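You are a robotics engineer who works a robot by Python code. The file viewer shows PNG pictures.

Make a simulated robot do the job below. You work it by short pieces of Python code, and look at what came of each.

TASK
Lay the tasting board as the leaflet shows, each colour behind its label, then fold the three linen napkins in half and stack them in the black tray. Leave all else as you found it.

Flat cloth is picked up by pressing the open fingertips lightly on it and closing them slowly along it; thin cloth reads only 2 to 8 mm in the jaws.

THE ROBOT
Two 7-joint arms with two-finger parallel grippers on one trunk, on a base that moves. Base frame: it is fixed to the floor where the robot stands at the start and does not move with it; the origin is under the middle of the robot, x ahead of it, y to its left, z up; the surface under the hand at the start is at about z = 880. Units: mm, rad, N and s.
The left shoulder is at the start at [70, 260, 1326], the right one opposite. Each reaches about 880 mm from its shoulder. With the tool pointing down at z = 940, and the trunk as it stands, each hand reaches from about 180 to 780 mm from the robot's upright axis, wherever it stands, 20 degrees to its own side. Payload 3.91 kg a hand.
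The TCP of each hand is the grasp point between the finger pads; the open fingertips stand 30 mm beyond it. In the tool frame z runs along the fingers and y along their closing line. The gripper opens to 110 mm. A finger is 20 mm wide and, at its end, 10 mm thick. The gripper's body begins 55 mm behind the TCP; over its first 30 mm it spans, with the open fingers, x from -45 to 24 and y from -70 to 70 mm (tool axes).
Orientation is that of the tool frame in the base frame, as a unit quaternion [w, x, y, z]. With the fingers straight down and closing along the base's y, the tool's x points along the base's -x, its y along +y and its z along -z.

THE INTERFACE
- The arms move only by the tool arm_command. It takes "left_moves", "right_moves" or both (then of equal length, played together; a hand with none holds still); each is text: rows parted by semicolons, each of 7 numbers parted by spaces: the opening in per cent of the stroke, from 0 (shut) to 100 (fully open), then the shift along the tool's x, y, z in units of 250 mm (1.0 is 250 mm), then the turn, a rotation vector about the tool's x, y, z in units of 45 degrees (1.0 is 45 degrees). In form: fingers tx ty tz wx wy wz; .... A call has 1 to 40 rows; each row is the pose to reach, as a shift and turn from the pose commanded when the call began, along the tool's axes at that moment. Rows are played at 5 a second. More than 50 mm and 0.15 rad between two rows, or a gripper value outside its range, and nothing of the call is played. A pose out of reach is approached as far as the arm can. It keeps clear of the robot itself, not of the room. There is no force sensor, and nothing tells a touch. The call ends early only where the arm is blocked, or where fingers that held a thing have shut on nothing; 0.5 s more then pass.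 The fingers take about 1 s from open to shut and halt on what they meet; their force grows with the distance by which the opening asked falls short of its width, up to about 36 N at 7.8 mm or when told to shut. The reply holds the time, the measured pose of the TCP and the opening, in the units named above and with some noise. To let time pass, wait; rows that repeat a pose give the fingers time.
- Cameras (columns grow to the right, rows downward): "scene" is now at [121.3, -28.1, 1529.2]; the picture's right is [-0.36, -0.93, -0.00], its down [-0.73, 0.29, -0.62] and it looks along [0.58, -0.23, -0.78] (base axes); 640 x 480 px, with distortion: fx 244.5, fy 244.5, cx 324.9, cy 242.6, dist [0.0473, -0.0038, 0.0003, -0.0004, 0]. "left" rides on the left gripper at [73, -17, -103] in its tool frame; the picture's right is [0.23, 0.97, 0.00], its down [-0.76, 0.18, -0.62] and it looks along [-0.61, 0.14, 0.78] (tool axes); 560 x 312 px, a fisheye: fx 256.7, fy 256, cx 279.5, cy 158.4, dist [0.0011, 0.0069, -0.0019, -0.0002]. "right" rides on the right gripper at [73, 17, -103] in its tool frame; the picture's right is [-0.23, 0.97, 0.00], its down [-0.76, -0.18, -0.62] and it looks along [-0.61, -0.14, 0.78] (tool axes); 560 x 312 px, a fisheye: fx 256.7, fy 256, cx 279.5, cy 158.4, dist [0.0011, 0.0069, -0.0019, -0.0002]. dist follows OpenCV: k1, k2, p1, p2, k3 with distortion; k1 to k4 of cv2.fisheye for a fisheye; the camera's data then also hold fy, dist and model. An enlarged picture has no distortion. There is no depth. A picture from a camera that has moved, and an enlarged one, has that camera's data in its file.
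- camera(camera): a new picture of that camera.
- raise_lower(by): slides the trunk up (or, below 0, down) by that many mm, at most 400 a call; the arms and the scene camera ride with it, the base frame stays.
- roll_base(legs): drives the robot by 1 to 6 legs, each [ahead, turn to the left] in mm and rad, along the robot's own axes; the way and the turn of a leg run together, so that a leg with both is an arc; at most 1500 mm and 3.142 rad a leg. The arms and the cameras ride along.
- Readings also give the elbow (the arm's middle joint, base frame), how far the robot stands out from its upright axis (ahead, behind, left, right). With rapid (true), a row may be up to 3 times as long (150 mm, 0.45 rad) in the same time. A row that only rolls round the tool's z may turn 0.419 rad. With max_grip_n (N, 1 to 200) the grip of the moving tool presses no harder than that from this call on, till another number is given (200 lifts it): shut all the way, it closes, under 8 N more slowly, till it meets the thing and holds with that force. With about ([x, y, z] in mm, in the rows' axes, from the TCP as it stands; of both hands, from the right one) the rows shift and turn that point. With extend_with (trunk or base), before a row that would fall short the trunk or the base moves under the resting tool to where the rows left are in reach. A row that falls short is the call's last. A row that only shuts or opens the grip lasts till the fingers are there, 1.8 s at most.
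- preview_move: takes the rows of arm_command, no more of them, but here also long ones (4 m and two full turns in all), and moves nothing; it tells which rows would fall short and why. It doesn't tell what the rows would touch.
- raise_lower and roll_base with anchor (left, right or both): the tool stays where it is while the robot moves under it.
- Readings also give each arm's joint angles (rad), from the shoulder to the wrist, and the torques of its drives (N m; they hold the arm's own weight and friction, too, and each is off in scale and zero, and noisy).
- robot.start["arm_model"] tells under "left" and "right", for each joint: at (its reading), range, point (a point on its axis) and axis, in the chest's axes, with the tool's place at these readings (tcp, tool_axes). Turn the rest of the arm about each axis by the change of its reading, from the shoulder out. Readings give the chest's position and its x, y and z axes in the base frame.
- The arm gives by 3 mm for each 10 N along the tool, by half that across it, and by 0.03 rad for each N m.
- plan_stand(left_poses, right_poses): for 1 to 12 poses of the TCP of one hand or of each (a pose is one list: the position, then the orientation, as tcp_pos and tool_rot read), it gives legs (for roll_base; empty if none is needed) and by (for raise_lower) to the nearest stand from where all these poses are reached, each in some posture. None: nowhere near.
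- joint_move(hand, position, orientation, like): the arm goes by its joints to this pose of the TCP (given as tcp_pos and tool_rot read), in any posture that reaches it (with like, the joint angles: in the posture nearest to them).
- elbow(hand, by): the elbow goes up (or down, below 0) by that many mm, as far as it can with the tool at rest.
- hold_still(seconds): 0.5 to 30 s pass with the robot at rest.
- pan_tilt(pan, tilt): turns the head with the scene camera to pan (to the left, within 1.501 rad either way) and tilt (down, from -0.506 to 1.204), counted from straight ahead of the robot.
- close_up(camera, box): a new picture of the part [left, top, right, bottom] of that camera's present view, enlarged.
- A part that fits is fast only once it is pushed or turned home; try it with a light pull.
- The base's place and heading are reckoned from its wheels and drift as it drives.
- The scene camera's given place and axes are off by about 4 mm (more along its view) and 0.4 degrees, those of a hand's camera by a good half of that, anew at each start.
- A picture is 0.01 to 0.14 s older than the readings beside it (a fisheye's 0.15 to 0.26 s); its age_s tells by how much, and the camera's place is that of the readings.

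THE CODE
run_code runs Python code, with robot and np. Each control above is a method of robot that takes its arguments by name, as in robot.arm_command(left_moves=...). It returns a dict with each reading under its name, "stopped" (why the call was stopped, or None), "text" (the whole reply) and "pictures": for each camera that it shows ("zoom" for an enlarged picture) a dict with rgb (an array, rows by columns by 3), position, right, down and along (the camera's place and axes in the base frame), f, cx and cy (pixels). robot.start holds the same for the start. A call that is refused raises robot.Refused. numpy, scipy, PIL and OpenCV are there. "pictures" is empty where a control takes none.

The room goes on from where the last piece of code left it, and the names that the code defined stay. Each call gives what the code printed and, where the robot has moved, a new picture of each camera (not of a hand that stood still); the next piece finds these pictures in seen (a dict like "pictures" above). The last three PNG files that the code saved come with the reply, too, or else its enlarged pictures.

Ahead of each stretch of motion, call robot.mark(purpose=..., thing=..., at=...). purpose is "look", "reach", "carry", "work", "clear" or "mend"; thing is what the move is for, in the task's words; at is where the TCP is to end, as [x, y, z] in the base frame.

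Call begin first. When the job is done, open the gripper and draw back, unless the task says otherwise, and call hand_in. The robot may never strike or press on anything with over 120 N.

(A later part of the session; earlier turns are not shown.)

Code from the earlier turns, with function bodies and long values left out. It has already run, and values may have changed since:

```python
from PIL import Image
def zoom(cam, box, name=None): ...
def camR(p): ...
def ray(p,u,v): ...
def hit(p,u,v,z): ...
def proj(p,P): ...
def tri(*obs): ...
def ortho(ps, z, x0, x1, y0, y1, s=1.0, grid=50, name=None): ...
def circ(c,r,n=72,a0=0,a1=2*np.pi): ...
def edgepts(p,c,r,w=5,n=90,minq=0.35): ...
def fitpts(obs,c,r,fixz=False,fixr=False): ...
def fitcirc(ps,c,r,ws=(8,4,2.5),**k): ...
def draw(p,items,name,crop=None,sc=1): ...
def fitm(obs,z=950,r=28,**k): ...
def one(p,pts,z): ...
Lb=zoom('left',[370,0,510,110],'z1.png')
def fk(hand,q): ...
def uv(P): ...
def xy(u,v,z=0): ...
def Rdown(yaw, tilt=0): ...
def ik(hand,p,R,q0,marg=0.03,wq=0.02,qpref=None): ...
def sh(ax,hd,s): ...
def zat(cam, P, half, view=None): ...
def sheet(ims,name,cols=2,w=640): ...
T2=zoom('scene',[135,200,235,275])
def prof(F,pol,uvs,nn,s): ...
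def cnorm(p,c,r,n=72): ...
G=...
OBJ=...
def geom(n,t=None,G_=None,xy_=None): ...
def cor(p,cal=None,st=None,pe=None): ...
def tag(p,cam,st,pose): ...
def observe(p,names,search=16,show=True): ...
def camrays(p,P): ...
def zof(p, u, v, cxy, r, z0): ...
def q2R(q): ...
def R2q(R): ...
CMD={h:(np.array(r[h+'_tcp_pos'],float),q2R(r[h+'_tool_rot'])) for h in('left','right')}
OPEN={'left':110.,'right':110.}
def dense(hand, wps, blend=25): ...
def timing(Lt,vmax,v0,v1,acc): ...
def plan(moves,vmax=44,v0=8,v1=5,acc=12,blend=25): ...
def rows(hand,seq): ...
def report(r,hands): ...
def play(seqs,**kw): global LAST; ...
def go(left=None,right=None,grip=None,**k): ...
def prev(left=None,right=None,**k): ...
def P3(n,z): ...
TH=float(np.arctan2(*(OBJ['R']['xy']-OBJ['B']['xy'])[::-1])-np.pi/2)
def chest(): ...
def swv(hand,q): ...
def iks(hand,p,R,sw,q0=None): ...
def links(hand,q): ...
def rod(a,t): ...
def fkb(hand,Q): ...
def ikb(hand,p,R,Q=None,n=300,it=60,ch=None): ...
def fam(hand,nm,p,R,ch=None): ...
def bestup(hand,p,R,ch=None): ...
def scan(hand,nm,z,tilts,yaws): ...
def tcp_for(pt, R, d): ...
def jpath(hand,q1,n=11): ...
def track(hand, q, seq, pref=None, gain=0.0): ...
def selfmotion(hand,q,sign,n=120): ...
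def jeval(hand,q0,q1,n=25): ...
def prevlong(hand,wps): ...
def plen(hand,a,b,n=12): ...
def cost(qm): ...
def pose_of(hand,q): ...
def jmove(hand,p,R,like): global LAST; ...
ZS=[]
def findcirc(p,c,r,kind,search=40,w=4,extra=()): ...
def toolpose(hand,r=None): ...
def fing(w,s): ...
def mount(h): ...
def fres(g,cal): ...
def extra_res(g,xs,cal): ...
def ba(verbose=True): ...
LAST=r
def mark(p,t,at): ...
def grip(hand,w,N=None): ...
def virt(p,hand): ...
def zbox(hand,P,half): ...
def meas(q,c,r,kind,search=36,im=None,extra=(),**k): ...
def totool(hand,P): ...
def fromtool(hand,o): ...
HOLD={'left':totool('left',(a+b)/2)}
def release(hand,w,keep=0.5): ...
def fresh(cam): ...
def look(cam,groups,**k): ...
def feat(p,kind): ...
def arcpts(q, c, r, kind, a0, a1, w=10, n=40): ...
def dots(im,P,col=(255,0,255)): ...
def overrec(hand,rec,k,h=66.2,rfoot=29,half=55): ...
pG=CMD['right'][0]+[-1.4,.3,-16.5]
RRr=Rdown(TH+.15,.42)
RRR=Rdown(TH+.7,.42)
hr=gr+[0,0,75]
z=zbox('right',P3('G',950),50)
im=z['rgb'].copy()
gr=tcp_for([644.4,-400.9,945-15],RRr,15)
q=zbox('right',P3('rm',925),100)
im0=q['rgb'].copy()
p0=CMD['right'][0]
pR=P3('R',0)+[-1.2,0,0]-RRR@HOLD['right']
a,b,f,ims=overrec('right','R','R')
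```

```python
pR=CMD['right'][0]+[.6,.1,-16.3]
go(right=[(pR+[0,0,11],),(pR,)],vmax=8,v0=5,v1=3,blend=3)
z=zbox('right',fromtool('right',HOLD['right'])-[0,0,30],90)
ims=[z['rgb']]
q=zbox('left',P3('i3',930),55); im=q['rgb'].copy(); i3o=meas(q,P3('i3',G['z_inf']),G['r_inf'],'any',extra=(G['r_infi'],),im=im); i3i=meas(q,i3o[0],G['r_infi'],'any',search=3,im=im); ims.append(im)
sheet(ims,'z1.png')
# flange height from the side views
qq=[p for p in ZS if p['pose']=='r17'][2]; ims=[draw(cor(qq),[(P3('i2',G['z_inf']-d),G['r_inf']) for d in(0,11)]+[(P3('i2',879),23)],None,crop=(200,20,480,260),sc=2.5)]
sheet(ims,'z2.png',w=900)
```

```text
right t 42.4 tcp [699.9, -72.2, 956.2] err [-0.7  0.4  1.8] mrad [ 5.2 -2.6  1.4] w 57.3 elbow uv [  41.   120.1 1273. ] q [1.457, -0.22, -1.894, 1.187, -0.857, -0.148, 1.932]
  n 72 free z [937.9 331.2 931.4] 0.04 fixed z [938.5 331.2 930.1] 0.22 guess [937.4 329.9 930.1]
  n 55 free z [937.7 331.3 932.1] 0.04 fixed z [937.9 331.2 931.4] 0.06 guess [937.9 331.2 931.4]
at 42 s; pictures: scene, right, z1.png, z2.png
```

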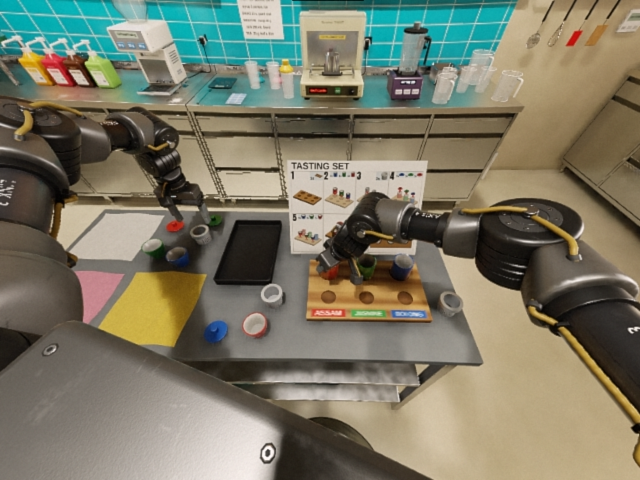

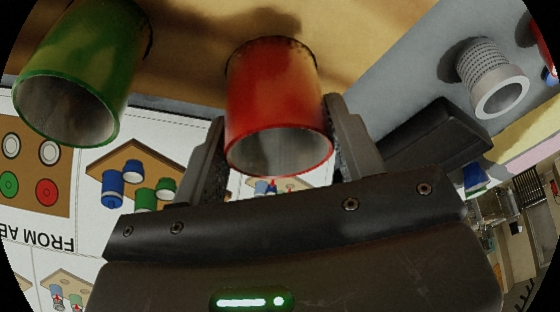

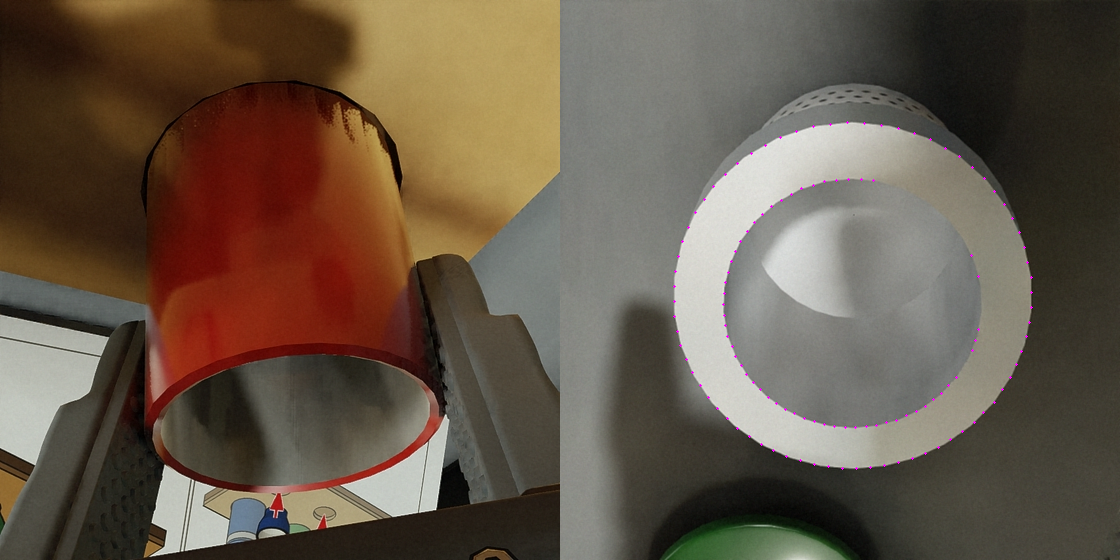

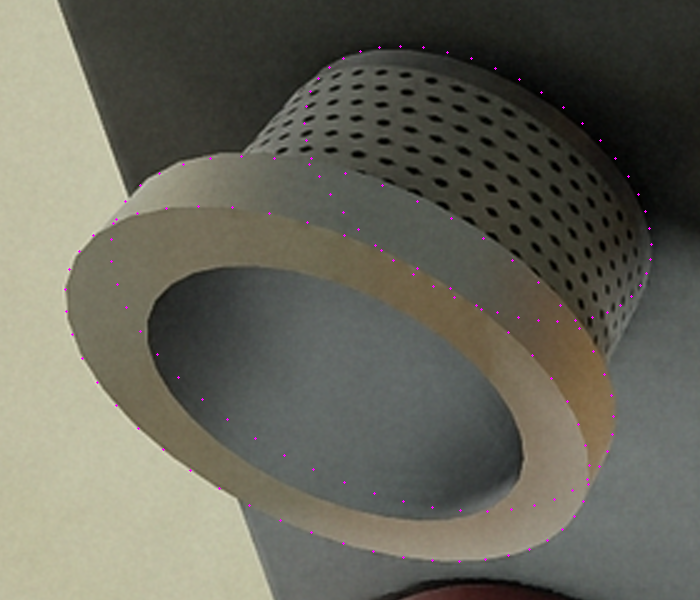

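```python
RRi=Rdown(TH+.45,0.)
for nm,p,R in (('i2',P3('i2',951),RRi),('B',P3('B',989),RRi),('Bh',P3('B',1045),RRi)): print(nm,bestup('right',p,R))
mark('clear','red mug',CMD['right'][0]+[0,0,75])
release('right',80)
p0=CMD['right'][0]; hi2=P3('i2',1005); gi3=np.array([938,331.2,931.5-9+29.8])
wr=[(p0+[0,0,75],),(hi2+[0,0,22],RRi),(hi2,None,76)]; wl=[(gi3,None,76)]
prev(left=wl,right=wr)
mark('reach','infusers',hi2)
go(left=wl,right=wr)
grip('left',0,15)
def infmeas(hand,c,half=75):
    q=zbox(hand,c,half); im=q['rgb'].copy(); o=meas(q,c,G['r_inf'],'any',extra=(G['r_infi'],),im=im); i=meas(q,o[0],G['r_infi'],'any',search=3,im=im)
    return (o[0]+i[0])/2,im
c,im=infmeas('left',[938,331.2,931.5]); HOLD['left']=totool('left',c); print(HOLD['left'])
c2,im2=infmeas('right',P3('i2',930),55)
sheet([im,im2],'z1.png')
```

```text
i2 (array([ 1.6,  0.3, -2.1,  1.6, -1. ,  0.1,  2. ]), np.float64(0.43143696424314193))
B (array([ 1.6, -0.1, -2.1,  1. , -1.2,  0.3,  1.9]), np.float64(0.30162804749788075))
Bh (array([ 1.8, -0.1, -2.1,  1.1, -1.2,  0.4,  2. ]), np.float64(0.3122647727009952))
right t 43.2 tcp [700.0, -73.1, 955.8] err [-0.6 -0.5  0.1] mrad [ 3.3 -3.1  1. ] w 80.2 elbow uv [  41.2  119.1 1273. ] q [1.456, -0.218, -1.894, 1.189, -0.857, -0.15, 1.93]
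13 rows: every row is in reach
left t 46.2 tcp [937.8, 331.7, 951.9] err [-0.2  0.5 -0.4] mrad [-1.7  2.2  0.1] w 76.6 elbow uv [ 167.8  810.3 1306. ] q [1.567, 0.915, -2.183, 0.876, -1.072, 0.379, 1.918]
right t 46.2 tcp [528.0, -372.3, 1005.5] err [-0.6 -0.7  0.5] mrad [-4.  -0.5  5.4] w 76.3 elbow uv [ -30.7  -91.4 1357. ] q [1.693, 0.374, -1.995, 1.623, -1.187, 0.093, 2.021]
left t 47.8 tcp [937.7, 332.0, 951.8] err [-0.3  0.8 -0.5] mrad [-1.7  2.2  0.1] w 56.6 elbow uv [ 167.8  810.3 1306. ] q [1.566, 0.915, -2.183, 0.873, -1.073, 0.38, 1.915]
  n 58 free z [937.6 331.4 932. ] 0.07 fixed z [937.9 331.4 931.5] 0.11 guess [938.  331.2 931.5]
  n 64 free z [937.2 331.4 932.4] 0.05 fixed z [937.5 331.4 932. ] 0.05 guess [937.6 331.4 932. ]
[ 0.7  0.1 20.1]
  n 56 free z [ 528.7 -369.9  928.2] 0.04 fixed z [ 528.2 -369.9  930. ] 0.22 guess [ 528.6 -371.6  930. ]
  n 57 free z [ 528.5 -369.9  928.8] 0.0 fixed z [ 528.8 -369.9  928.2] 0.07 guess [ 528.7 -369.9  928.2]
at 48 s; pictures: scene, right, left, z1.png
```

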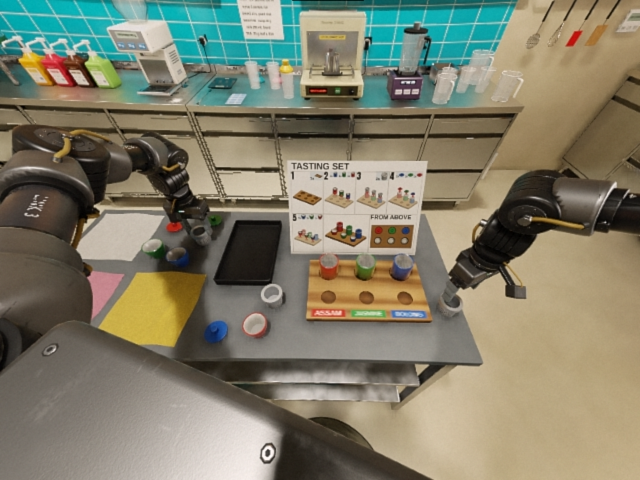

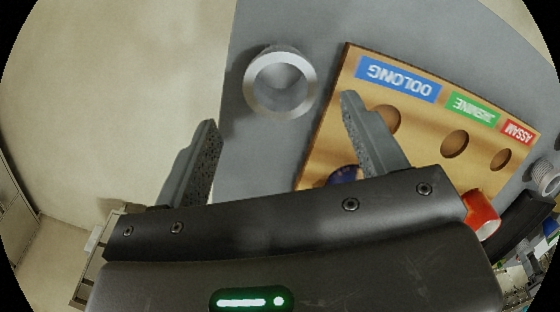

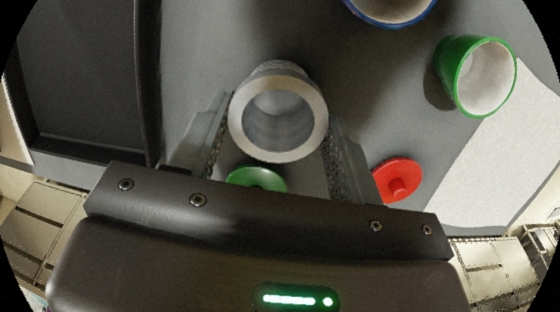

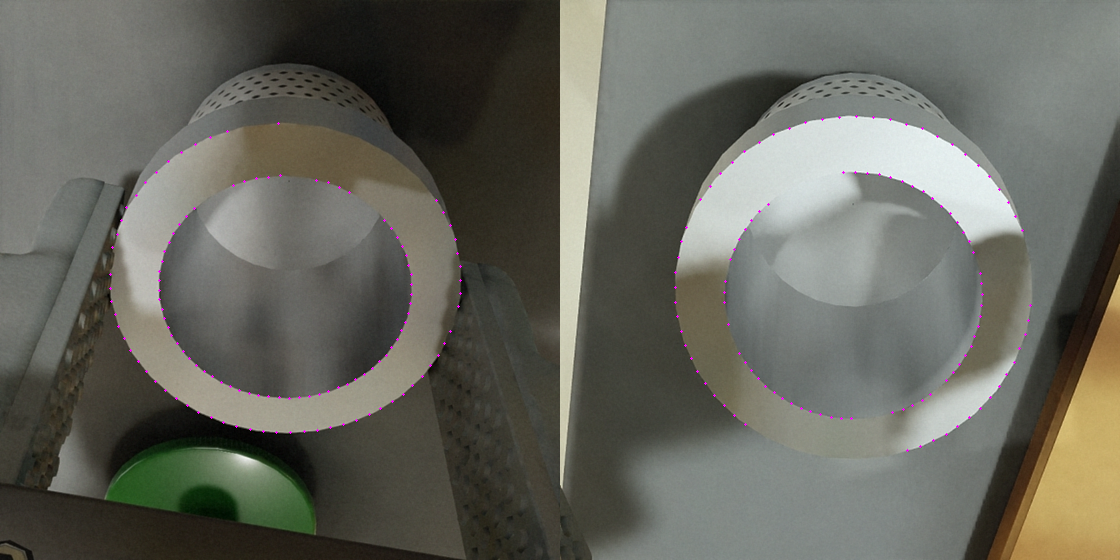

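```python
RLv=Rdown(TH-.6,0); ZM=957.
OBJ['R']['mug']=np.array([706.,-70.3]); 
hR=np.r_[707.5,-71.5,ZM+50+9]-RLv@HOLD['left']; p0=CMD['left'][0]
gi2=np.array([528.7,-370,928.7-9+29.8])
wl=[(p0+[0,0,70],),(xy(270,560,1050),Rdown(TH-.4,0)),(hR+[0,0,14],RLv),(hR,)]; wr=[(gi2,None,76)]
prev(left=wl,right=wr)
mark('carry','infuser',hR)
go(left=wl,right=wr,blend=35)
mark('reach','infuser',gi2)
grip('right',0,15)
c2,im2=infmeas('right',[528.7,-370,928.7]); HOLD['right']=totool('right',c2); print(HOLD['right'])
c,im=infmeas('left',fromtool('left',HOLD['left']))
q=zbox('left',P3('R',ZM),70)
sheet([im2,im,draw(q,[(P3('R',ZM),G['r_mug']),(c-[0,0,50],23)],None)],'z1.png',cols=3)
```

```text
16 rows: every row is in reach
left t 51.6 tcp [707.8, -72.2, 1035.7] err [-0.1 -0.2 -0.4] mrad [2.6 1.1 0.5] w 56.6 elbow uv [ 211.7  597.8 1381. ] q [1.758, 0.339, -1.993, 1.644, -1.203, 0.152, 2.604]
right t 51.6 tcp [528.1, -370.2, 950.0] err [-0.6 -0.2  0.5] mrad [-4.  -0.5  5.4] w 76.3 elbow uv [ -24.   -84.8 1318. ] q [1.587, 0.349, -2.026, 1.548, -1.122, 0.021, 1.979]
right t 53.2 tcp [528.0, -370.5, 950.3] err [-0.7 -0.5  0.8] mrad [-2.  -0.2  5.4] w 56.6 elbow uv [ -24.9  -85.  1318. ] q [1.587, 0.351, -2.025, 1.548, -1.124, 0.024, 1.977]
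  n 57 free z [ 529.3 -370.3  928.4] 0.04 fixed z [ 529.1 -370.3  928.7] 0.05 guess [ 528.7 -370.   928.7]
  n 58 free z [ 529.  -370.3  928.9] 0.04 fixed z [ 529.3 -370.2  928.4] 0.05 guess [ 529.3 -370.3  928.4]
[-0.4 -0.4 20.8]
  n 59 free z [ 707.6  -71.6 1015.6] 0.04 fixed z [ 707.4  -71.5 1016. ] 0.08 guess [ 707.5  -71.5 1016. ]
  n 64 free z [ 707.4  -71.5 1016. ] 0.05 fixed z [ 707.6  -71.6 1015.6] 0.06 guess [ 707.6  -71.6 1015.6]
at 53 s; pictures: scene, right, left, z1.png
```

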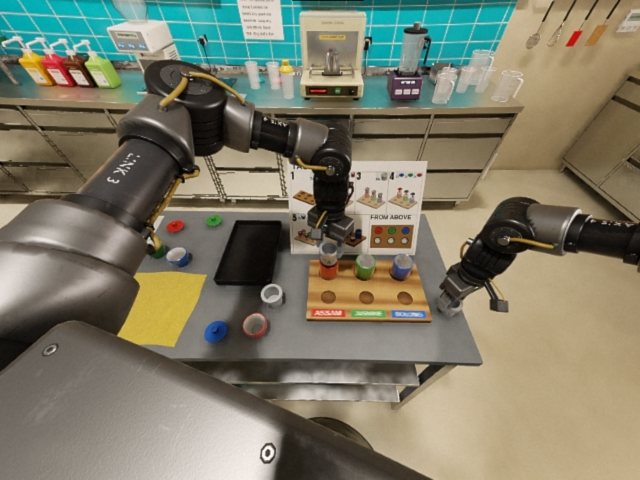

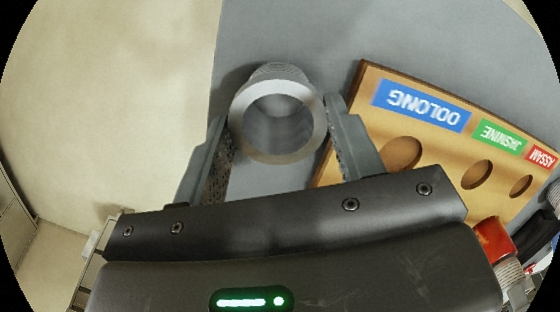

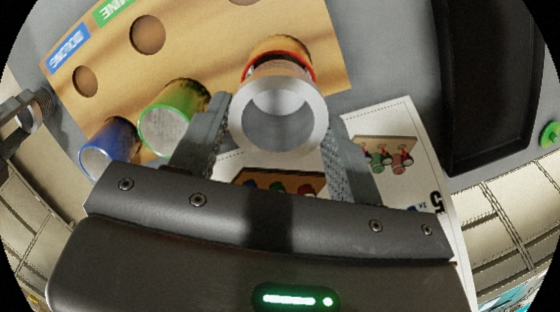

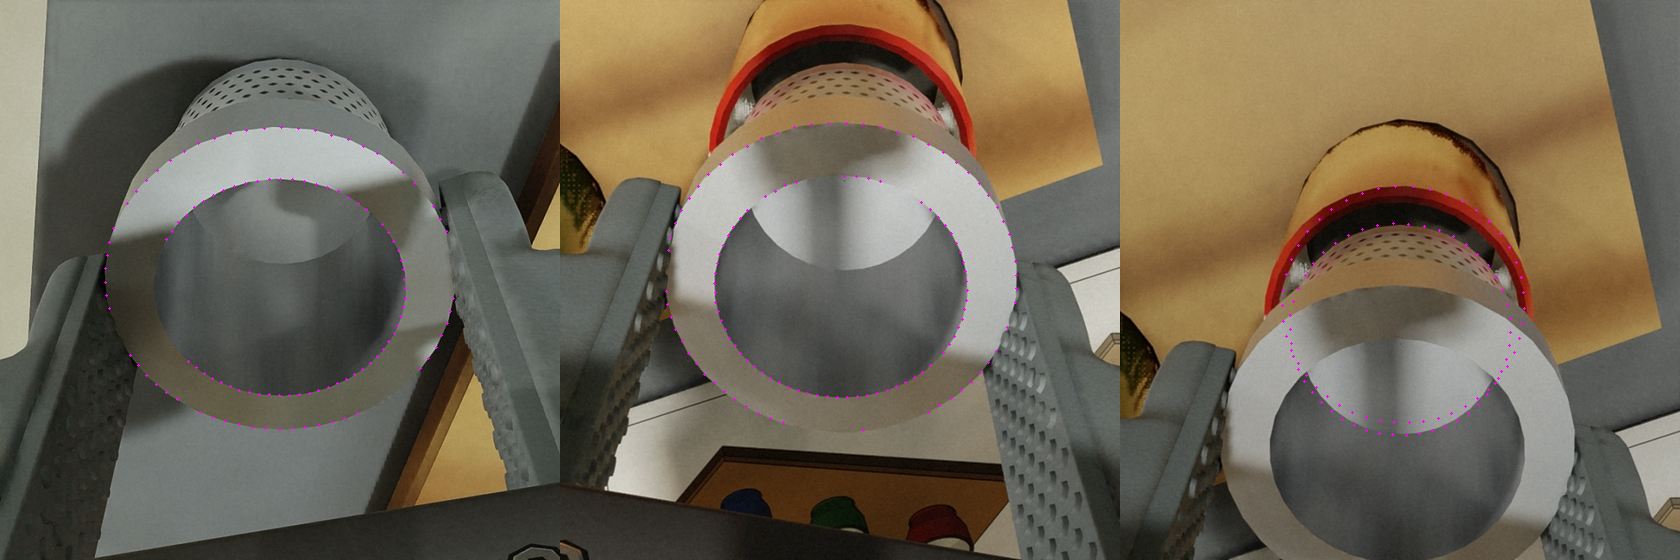

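```python
def mugarc(hand,name,k,z=ZM,w=22,span=1.35):
    c=P3(name,z); q=zbox(hand,c,65); im=q['rgb'].copy()
    Pi=arcpts(q,c,G['r_mug'],'in'+k,-span,span,w=w); f=fitpts([(q,Pi)],c,G['r_mug'],fixz=True,fixr=True)
    Pi=arcpts(q,f[0],G['r_mug'],'in'+k,-span,span,w=4); Po=arcpts(q,f[0],29,'out'+k,-span,span,w=5); dots(im,Pi); dots(im,Po,(255,255,0))
    a=fitpts([(q,Pi)],f[0],G['r_mug'],fixz=True,fixr=True); b=fitpts([(q,Po)],f[0],29,fixz=True,fixr=True); fz=fitpts([(q,Pi)],f[0],G['r_mug'],fixr=True)
    print('mug inner',a[0],round(a[2],2),'outer',b[0],round(b[2],2),'free z',fz[0],'global',OBJ[name]['xy']); return a[0],b[0],im
print('green'); z=zbox('left',P3('G',950),50); im2=z['rgb'].copy(); gg_=meas(z,P3('G',957),G['r_mug'],'inG',im=im2)
print('r'); z=zbox('left',P3('g',897),40); meas(z,P3('g',G['z_rec']),G['r_srec'],'rec')
a,b,im=mugarc('left','R','R',958); sheet([im,im2],'z1.png')
```

```text
green
  n 42 free z [ 686.3 -179.   961. ] 0.05 fixed z [ 686.6 -182.6  957. ] 0.24 guess [ 683.7 -178.1  957. ]
r
  n 68 free z [ 602.7 -161.5  899.1] 0.07 fixed z [ 602.3 -162.7  896.9] 0.19 guess [ 598.4 -160.   896.9]
mug inner [708.5 -72.7 958. ] 0.11 outer [708.3 -72.6 958. ] 0.02 free z [708.  -72.4 960.2] global [706.6 -70.3]
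at 53 s; pictures: z1.png
```

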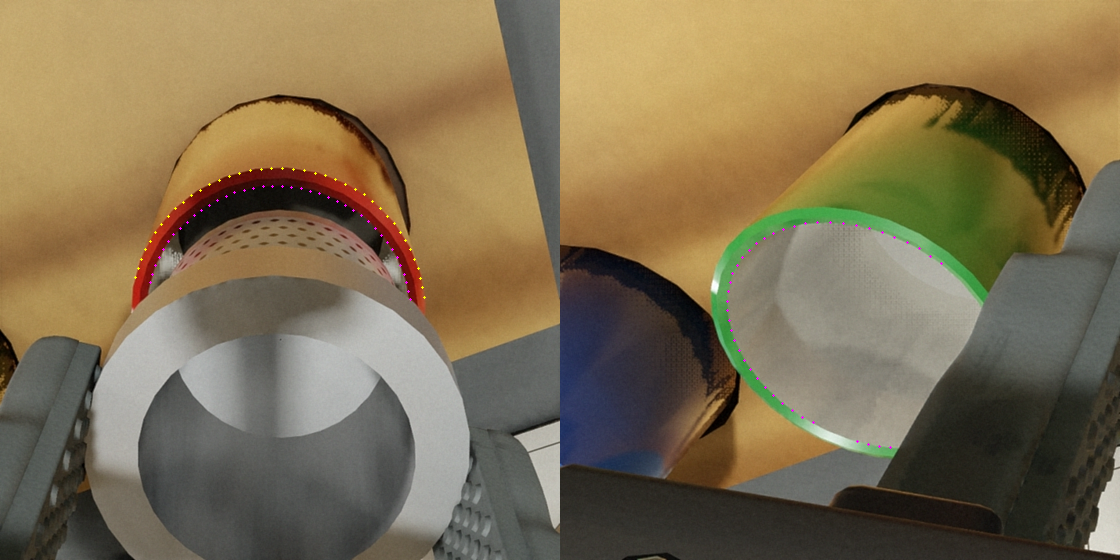

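```python
pI=CMD['left'][0]+[.6,-.9,-45.7]
mark('carry','infuser',pI)
go(left=[(pI+[0,0,39],),(pI,)],vmax=13,v0=6,v1=2.5,acc=4,blend=4)
z=zbox('left',fromtool('left',HOLD['left'])-[0,0,15],75); fresh('scene'); s=zat('scene',P3('R',950),30); sheet([z['rgb'],s['rgb']],'z1.png')
```

```text
left t 54.7 tcp [709.2, -73.3, 991.4] err [ 0.7 -0.4  1. ] mrad [2.6 1.1 0.5] w 56.6 elbow uv [ 215.1  591.4 1349. ] q [1.67, 0.323, -2.014, 1.587, -1.161, 0.091, 2.571]
at 55 s; pictures: scene, left, z1.png
```

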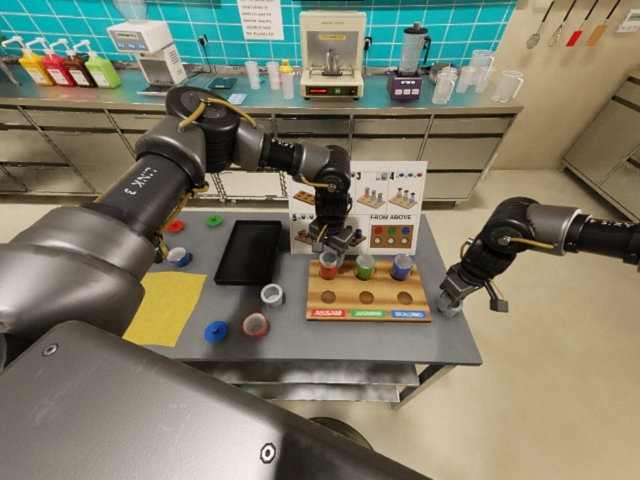

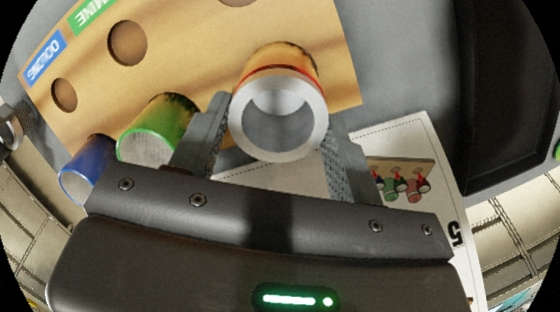

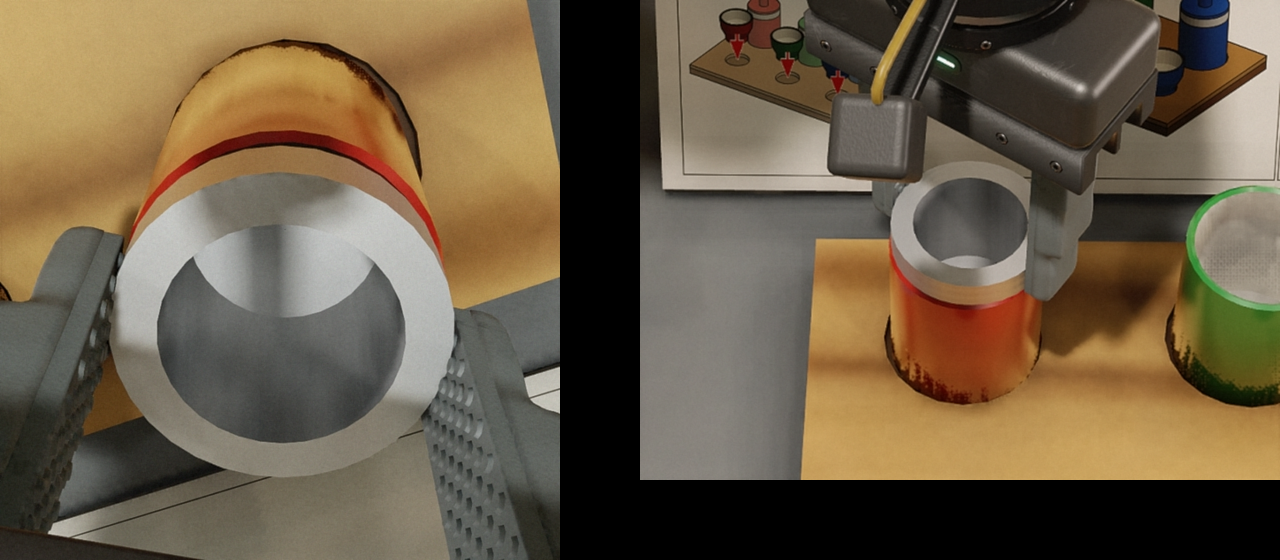

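```python
im=z['rgb'].copy(); c=fromtool('left',HOLD['left']); o=meas(z,c,G['r_inf'],'any',extra=(G['r_infi'],),im=im)
for zz in(955,958,961):
    Po=arcpts(z,np.r_[708,-72.4,958],29,'outR',-1.0,1.0,w=12); Pi=arcpts(z,np.r_[708,-72.4,958],26.3,'inR',-.6,.6,w=8)
    print(zz,fitpts([(z,Po)],np.r_[708,-72.4,zz],29,fixz=True,fixr=True),fitpts([(z,Po)],np.r_[708,-72.4,zz],29,fixz=True))
dots(im,Po,(255,255,0)); dots(im,Pi,(0,255,255))
print('flange lower edge z',[ (lambda o_,d_:None)(0,0) for _ in ()], end=' ')
def zof2(q,u,v,cxy,r,z0):
    zs=np.arange(z0-25,z0+25,.1); o_,d=ray(q,u,v); H=o_+d*((zs-o_[2])/d[2])[:,None]; e=abs(np.hypot(*(H[:,:2]-cxy).T)-r); return round(float(zs[e.argmin()]),1)
print(zof2(z,282,146,o[0][:2],29.1,960))
s2=zat('scene',P3('R',960),20); tag(s2,'scene',1,'s16'); fresh('right'); r2=zoom('right',[490,200,560,290])
z2=zoom('left',[245,45,315,115])
sheet([im,s2['rgb'],z2['rgb'],r2['rgb']],'z1.png')
```

```text
n 64 free z [708.2 -72.5 970.1] 0.05 fixed z [708.1 -72.4 970.3] 0.06 guess [708.1 -72.4 970.3]
955 (array([707.4, -71.5, 955. ]), 29, 0.06956633268910117) (array([708. , -72.1, 955. ]), np.float64(29.591488740678848), 0.13064967150942408)
958 (array([706.8, -71.2, 958. ]), 29, 0.13360306684666945) (array([706.7, -71.2, 958. ]), np.float64(28.967983937028773), 0.12905332914013457)
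961 (array([706.1, -70.8, 961. ]), 29, 0.14999651336833253) (array([705.4, -70.3, 961. ]), np.float64(28.34363954149709), 0.12732035867709257)
flange lower edge z [] 958.5
at 55 s; pictures: z1.png
```

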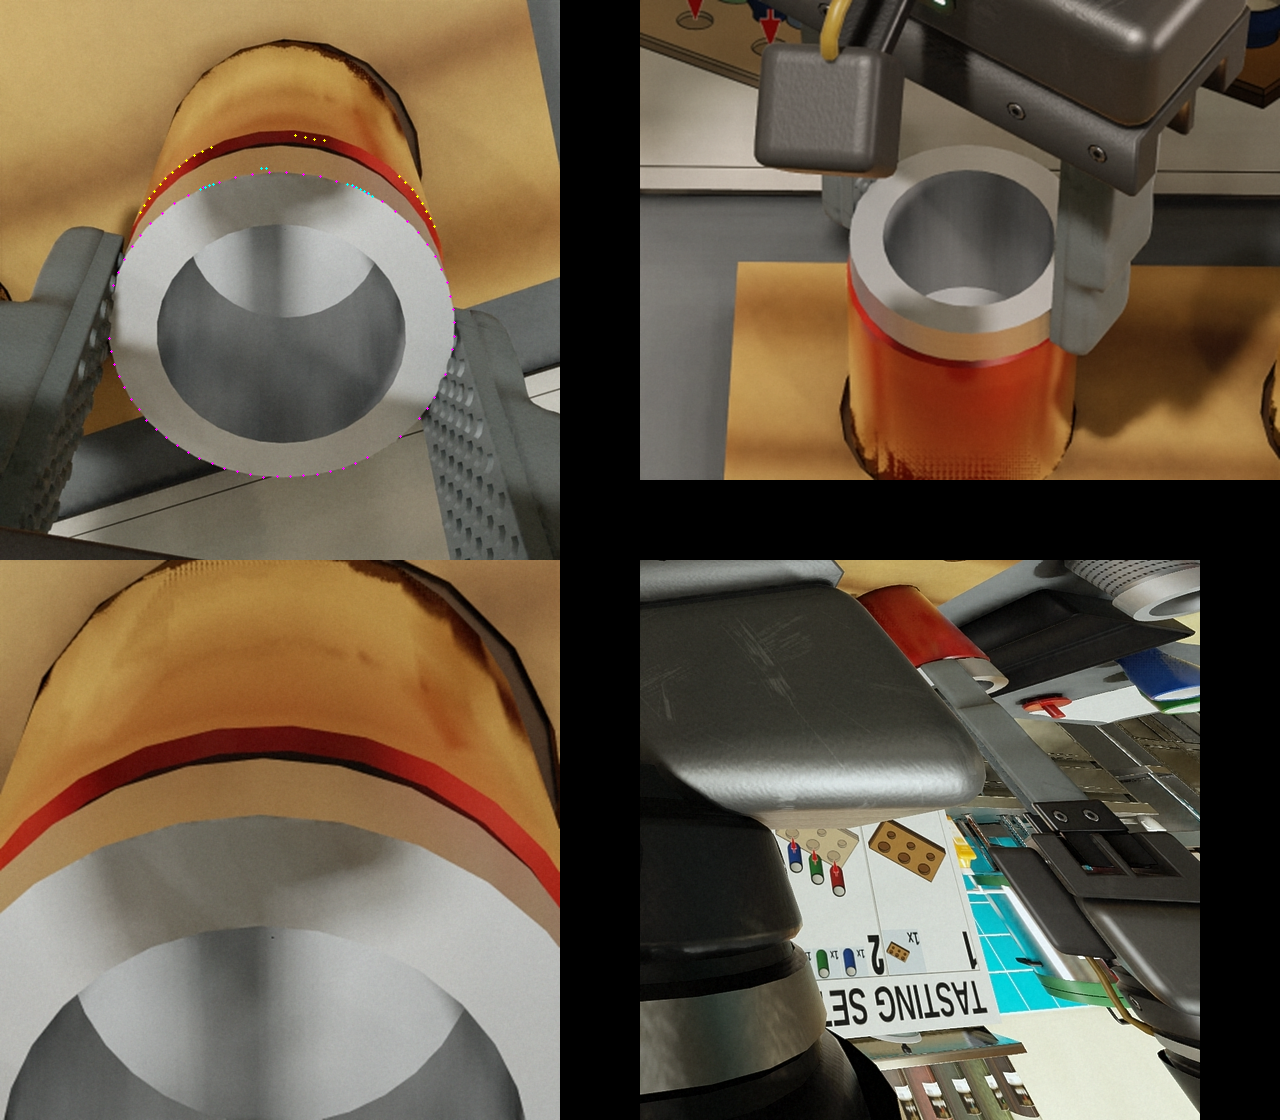

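```python
def release(hand,w,keep=0.5,shift=(0,0,0)):
    p,R=CMD[hand]; e=LAST[hand+'_tcp_pos'][2]-p[2]; p=p+[0,0,max(0,e-keep)]+shift
    return play({hand:[(p,R,OPEN[hand]),(p,R,w)]})
mark('clear','infuser',CMD['left'][0]+[0,0,40])
release('left',76,keep=.3,shift=(-1,1,0))
p0=CMD['left'][0]; pr=CMD['right'][0]
hi1=P3('i1',1005)+[2,-1,0]; hB=np.r_[660.5,-286,956.3+50+9]-RRi@HOLD['right']
wl=[(p0+[0,0,42],),(hi1+[0,0,26],Rdown(TH-.55,0)),(hi1,)]
wr=[(pr+[0,0,95],),(hB+[0,0,10],),(hB,)]
prev(left=wl,right=wr)
mark('carry','infuser',hB)
go(left=wl,right=wr,blend=22)
c1,im1=infmeas('left',P3('i1',931)+[2,-1,0],55)
c,im=infmeas('right',fromtool('right',HOLD['right']))
a,b,im2=mugarc('right','B','B',956.3)
sheet([im1,im,im2],'z1.png',cols=3)
```

```text
left t 55.3 tcp [707.5, -72.0, 991.2] err [ 0.  -0.1  0.1] mrad [2.6 1.1 0.5] w 75.6 elbow uv [ 214.7  593.4 1349. ] q [1.67, 0.326, -2.012, 1.599, -1.161, 0.086, 2.576]
9 rows: every row is in reach
left t 57.6 tcp [648.9, 103.7, 1005.3] err [-0.5  0.3  0.3] mrad [ 2.2 -5.2  2.5] w 75.6 elbow uv [ 193.3  752.4 1360. ] q [1.737, 0.749, -2.063, 2.244, -1.201, -0.138, 2.801]
right t 57.6 tcp [659.5, -285.9, 1037.2] err [-0.6 -0.2  1.1] mrad [-2.  -0.2  5.4] w 56.4 elbow uv [  36.3   64.9 1363. ] q [1.705, -0.079, -2.039, 1.019, -1.225, 0.36, 1.909]
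  n 72 free z [649.5 102.1 930.7] 0.04 fixed z [649.4 102.2 931. ] 0.06 guess [649.4 103.4 931. ]
  n 39 free z [649.4 102.2 930.9] 0.04 fixed z [649.5 102.1 930.7] 0.03 guess [649.5 102.1 930.7]
  n 62 free z [ 660.6 -286.  1015. ] 0.05 fixed z [ 660.5 -286.  1015.3] 0.06 guess [ 660.5 -286.  1015.3]
  n 59 free z [ 660.4 -286.  1015.5] 0.04 fixed z [ 660.6 -286.  1015. ] 0.06 guess [ 660.6 -286.  1015. ]
mug inner [ 660.1 -285.3  956.3] 0.14 outer [ 659.7 -285.3  956.3] 0.04 free z [ 659.6 -285.3  958.5] global [ 660.8 -285.9]
at 58 s; pictures: scene, right, left, z1.png
```

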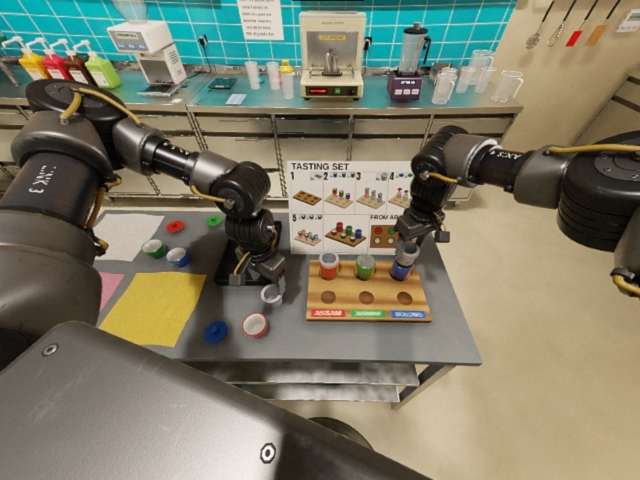

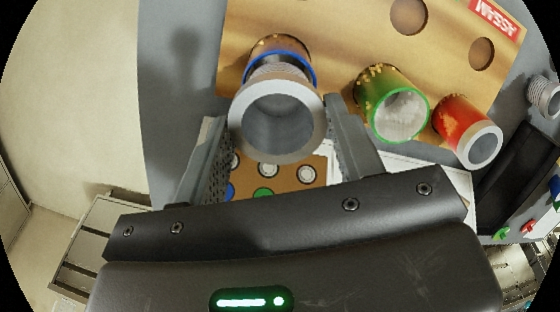

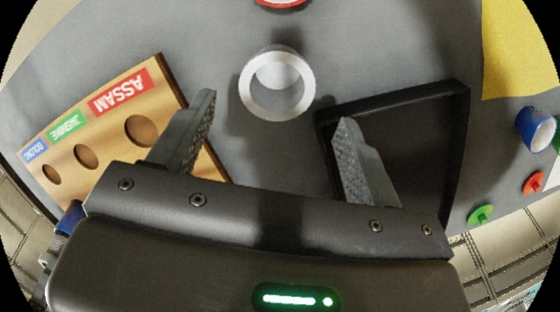

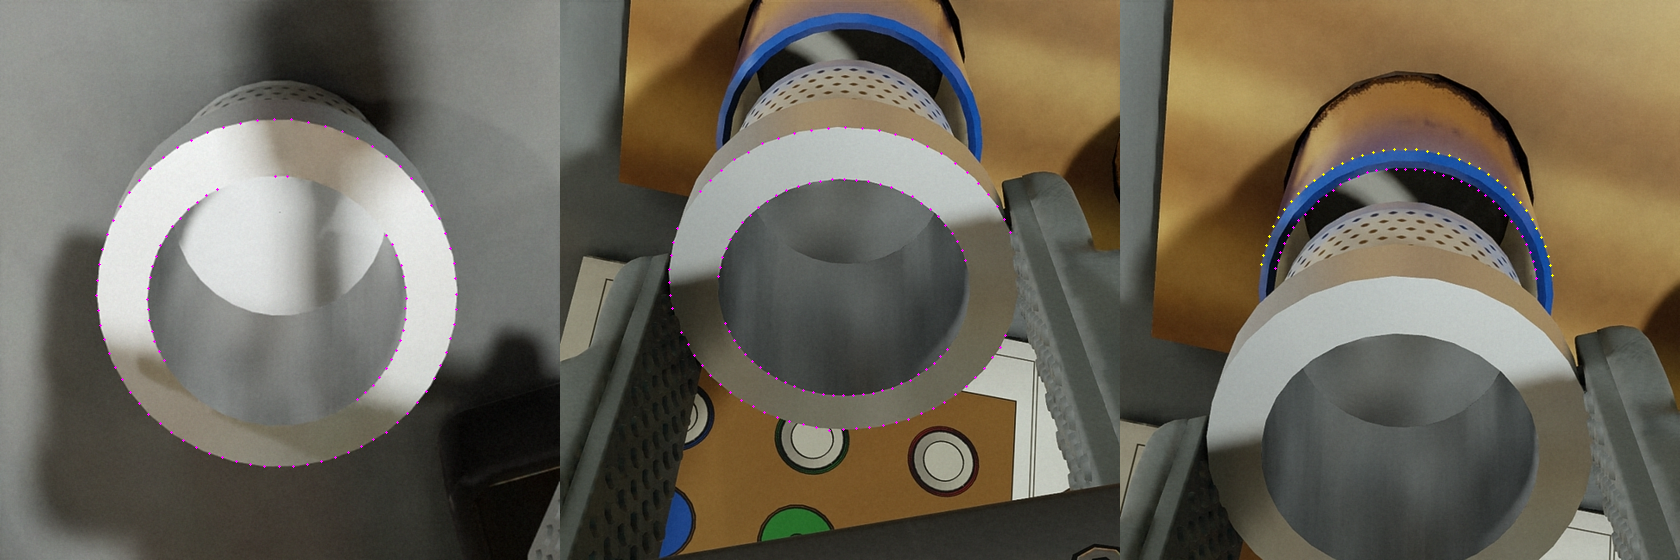

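```python
pI=CMD['right'][0]+[-1.0,.7,-47.4]; gi1=np.r_[c1[:2],c1[2]-9+29.8]
mark('carry','infuser',pI)
go(right=[(pI+[0,0,40],),(pI,)],left=[(gi1,None,76)],vmax=14,v0=6,v1=2.5,acc=4,blend=4)
mark('reach','infuser',gi1)
grip('left',0,15); report(LAST,['right'])
c,im=infmeas('left',c1); HOLD['left']=totool('left',c); print(HOLD['left'])
z=zbox('right',fromtool('right',HOLD['right'])-[0,0,15],75); fresh('scene'); s=zat('scene',P3('B',950),25); sheet([im,z['rgb'],s['rgb']],'z1.png',cols=3)
```

```text
left t 59.3 tcp [649.5, 102.4, 951.3] err [ 0.1  0.3 -0.3] mrad [ 2.2 -5.2  2.5] w 75.6 elbow uv [ 197.1  744.  1318.9] q [1.597, 0.728, -2.082, 2.149, -1.141, -0.248, 2.723]
right t 59.3 tcp [658.8, -285.3, 990.2] err [-0.3 -0.3  1.5] mrad [-4.  -0.5  5.4] w 56.4 elbow uv [  38.6   68.5 1329. ] q [1.618, -0.091, -2.061, 0.972, -1.176, 0.309, 1.894]
left t 60.8 tcp [649.7, 102.6, 951.4] err [ 0.3  0.5 -0.2] mrad [ 3.  -3.3  2.5] w 56.6 elbow uv [ 196.9  745.  1319. ] q [1.597, 0.731, -2.08, 2.149, -1.141, -0.246, 2.719]
right t 60.8 tcp [658.7, -285.2, 990.2] err [-0.4 -0.2  1.5] mrad [-4.  -0.5  5.4] w 56.4 elbow uv [  38.6   68.5 1329. ] q [1.618, -0.091, -2.061, 0.972, -1.176, 0.307, 1.894]
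  n 69 free z [648.9 102.8 930.9] 0.06 fixed z [648.9 102.8 930.8] 0.06 guess [649.4 102.1 930.8]
  n 58 free z [648.7 102.9 931.2] 0.05 fixed z [648.9 102.8 930.9] 0.04 guess [648.9 102.8 930.9]
[ 1.   0.1 20.5]
at 61 s; pictures: scene, right, left, z1.png
```

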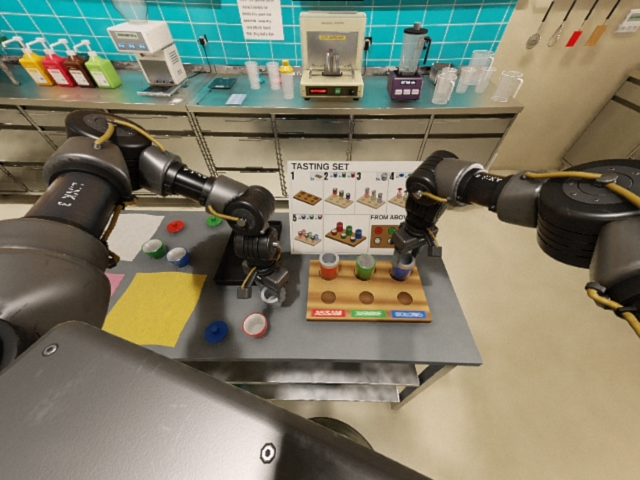

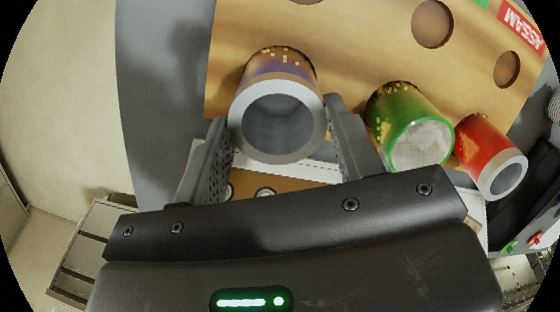

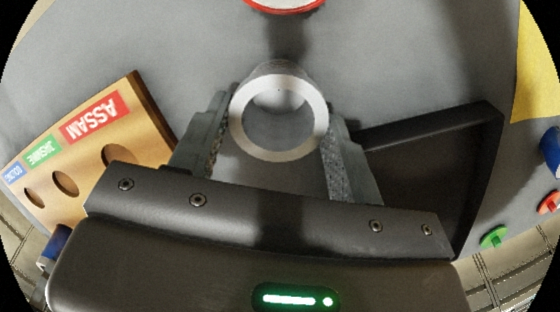

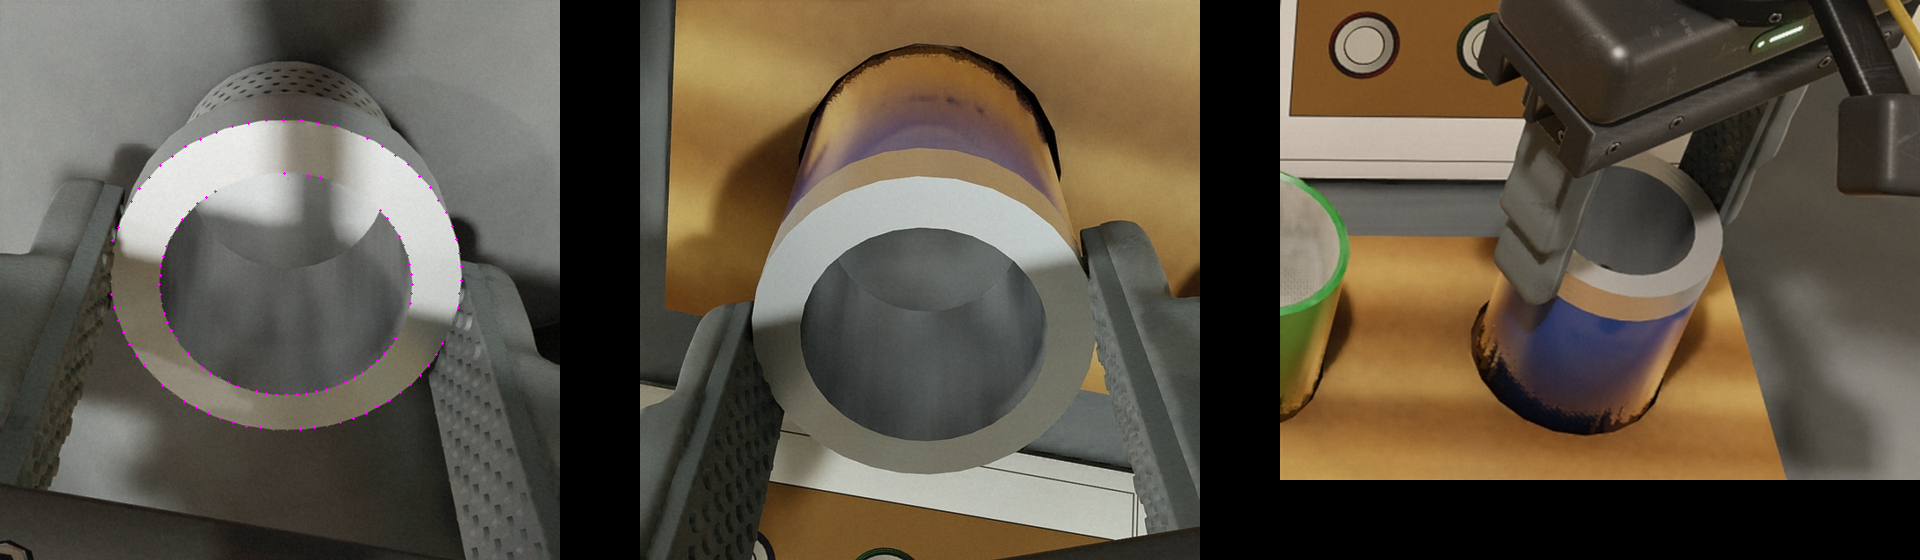

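```python
park=xy(40,-50,1040)
mark('clear','infuser',park)
release('right',76,keep=1.0,shift=(.5,0,0))
pr=CMD['right'][0]; p0=CMD['left'][0]
hG=np.r_[685.3,-179.3,959+50+9]-RLv@HOLD['left']
wr=[(pr+[0,0,50],),(park,Rdown(TH+.35,0))]
wl=[(p0+[0,0,104],),(hG+[0,0,17],RLv),(hG,)]
prev(left=wl,right=wr)
s=plan({'left':wl,'right':wr},blend=22); print('min gap',min(np.linalg.norm(a[0]-b[0]) for a,b in zip(s['left'],s['right'])))
mark('carry','infuser',hG)
go(left=wl,right=wr,blend=22)
c,im=infmeas('left',fromtool('left',HOLD['left']))
a,b,im2=mugarc('left','G','G',958.5)
sheet([im,im2],'z1.png',cols=3)
```

```text
right t 61.5 tcp [658.8, -285.2, 989.9] err [-0.8 -0.2  0.7] mrad [-4.  -0.5  5.4] w 76.4 elbow uv [  38.6   68.5 1329. ] q [1.618, -0.093, -2.061, 0.972, -1.176, 0.309, 1.894]
12 rows: every row is in reach
min gap 363.0408729441699
left t 64.4 tcp [685.8, -179.6, 1038.1] err [-0.1  0.5 -0.4] mrad [-1.8  0.8  0.5] w 56.6 elbow uv [ 188.6  489.7 1373. ] q [1.728, 0.047, -1.984, 1.295, -1.216, 0.258, 2.571]
right t 64.4 tcp [409.9, -448.3, 1040.5] err [-0.9 -0.1  0.5] mrad [ 2.3 -3.8  0.7] w 76.4 elbow uv [-140.1 -188.1 1376. ] q [1.785, 0.756, -1.988, 1.944, -1.262, 0.049, 2.046]
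  n 60 free z [ 685.4 -179.4 1017.7] 0.05 fixed z [ 685.2 -179.3 1018. ] 0.07 guess [ 685.3 -179.3 1018. ]
  n 66 free z [ 685.2 -179.3 1018. ] 0.04 fixed z [ 685.4 -179.4 1017.7] 0.05 guess [ 685.4 -179.4 1017.7]
mug inner [ 686.9 -179.1  958.5] 0.09 outer [ 686.7 -178.9  958.5] 0.06 free z [ 686.5 -178.9  960.5] global [ 683.7 -178.1]
at 64 s; pictures: scene, right, left, z1.png
```

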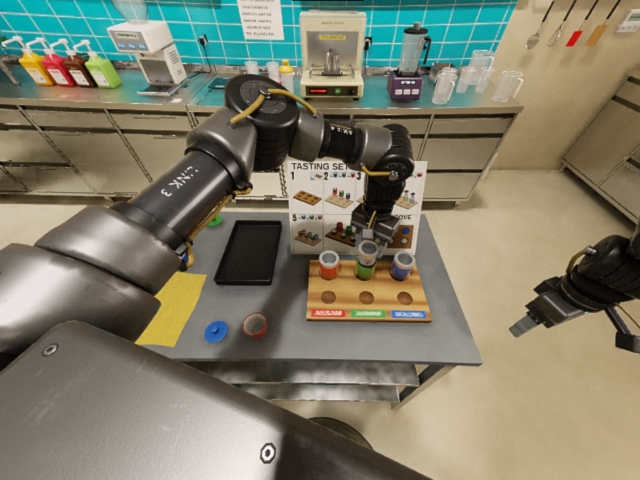

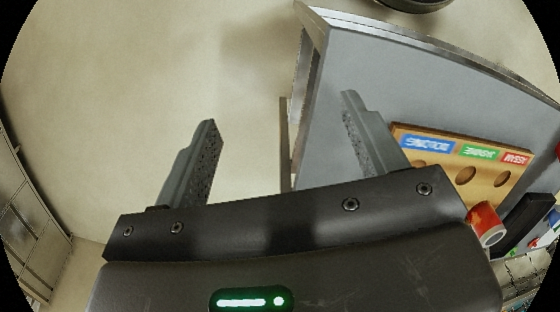

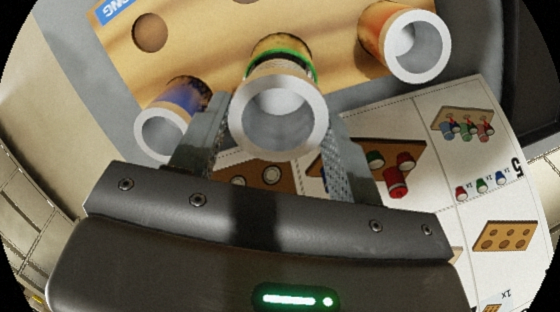

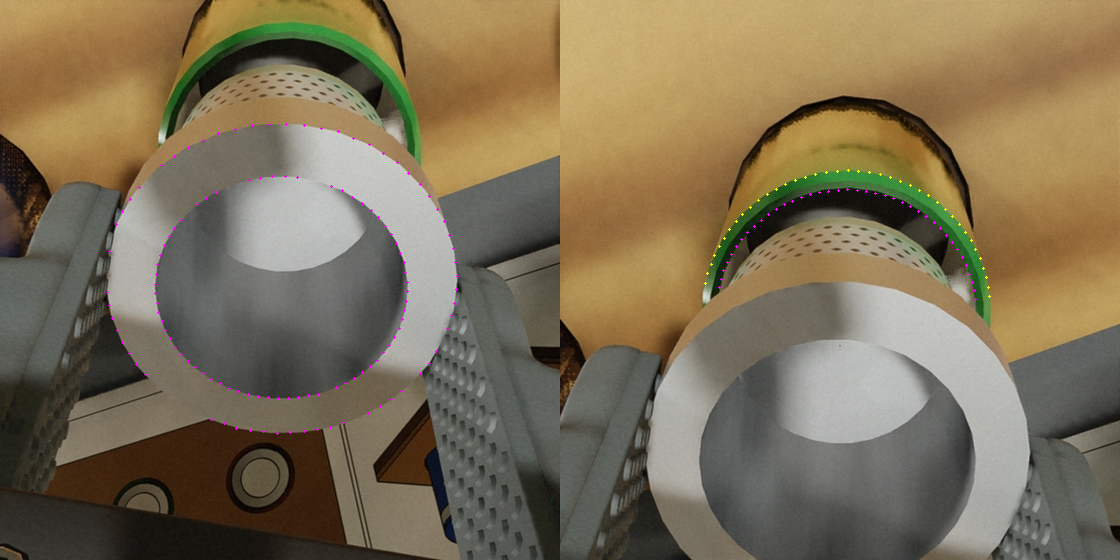

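```python
pI=CMD['left'][0]+[.5,1.1,-47.5]
mark('carry','infuser',pI)
go(left=[(pI+[0,0,40],),(pI,)],vmax=13,v0=6,v1=2.5,acc=4,blend=4)
z=zbox('left',fromtool('left',HOLD['left'])-[0,0,15],75); fresh('scene'); s=zat('scene',P3('G',950),40)
BL=tag(zat('scene',P3('bl',890),16),'scene',1,'s16')
sheet([z['rgb'],s['rgb']],'z1.png')
gq=[p for p in ZS if p['pose']=='l18'][1]
def lidmodel(xy_,zt=888.8,zk=904,rk=7.5): return [(np.r_[xy_,zt],28.7),(np.r_[xy_,zt-3],28.7),(np.r_[xy_,zk],rk),(np.r_[xy_,zt],rk)]
sheet([draw(cor(gq),lidmodel(OBJ['gl']['xy']),None),draw(cor(BL),lidmodel(OBJ['bl']['xy']),None),draw(cor(Lb),lidmodel(OBJ['bl']['xy']),None,crop=(190,280,370,440),sc=3),draw(cor(T2),lidmodel(OBJ['rl']['xy']),None,crop=(170,110,340,230),sc=3.5)],'z2.png')
```

```text
left t 65.8 tcp [686.6, -178.6, 992.2] err [0.2 0.4 1.2] mrad [-3.4 -2.9  0.5] w 56.6 elbow uv [ 188.9  483.6 1345. ] q [1.66, 0.028, -2.047, 1.257, -1.141, 0.223, 2.566]
at 66 s; pictures: scene, left, z1.png, z2.png
```

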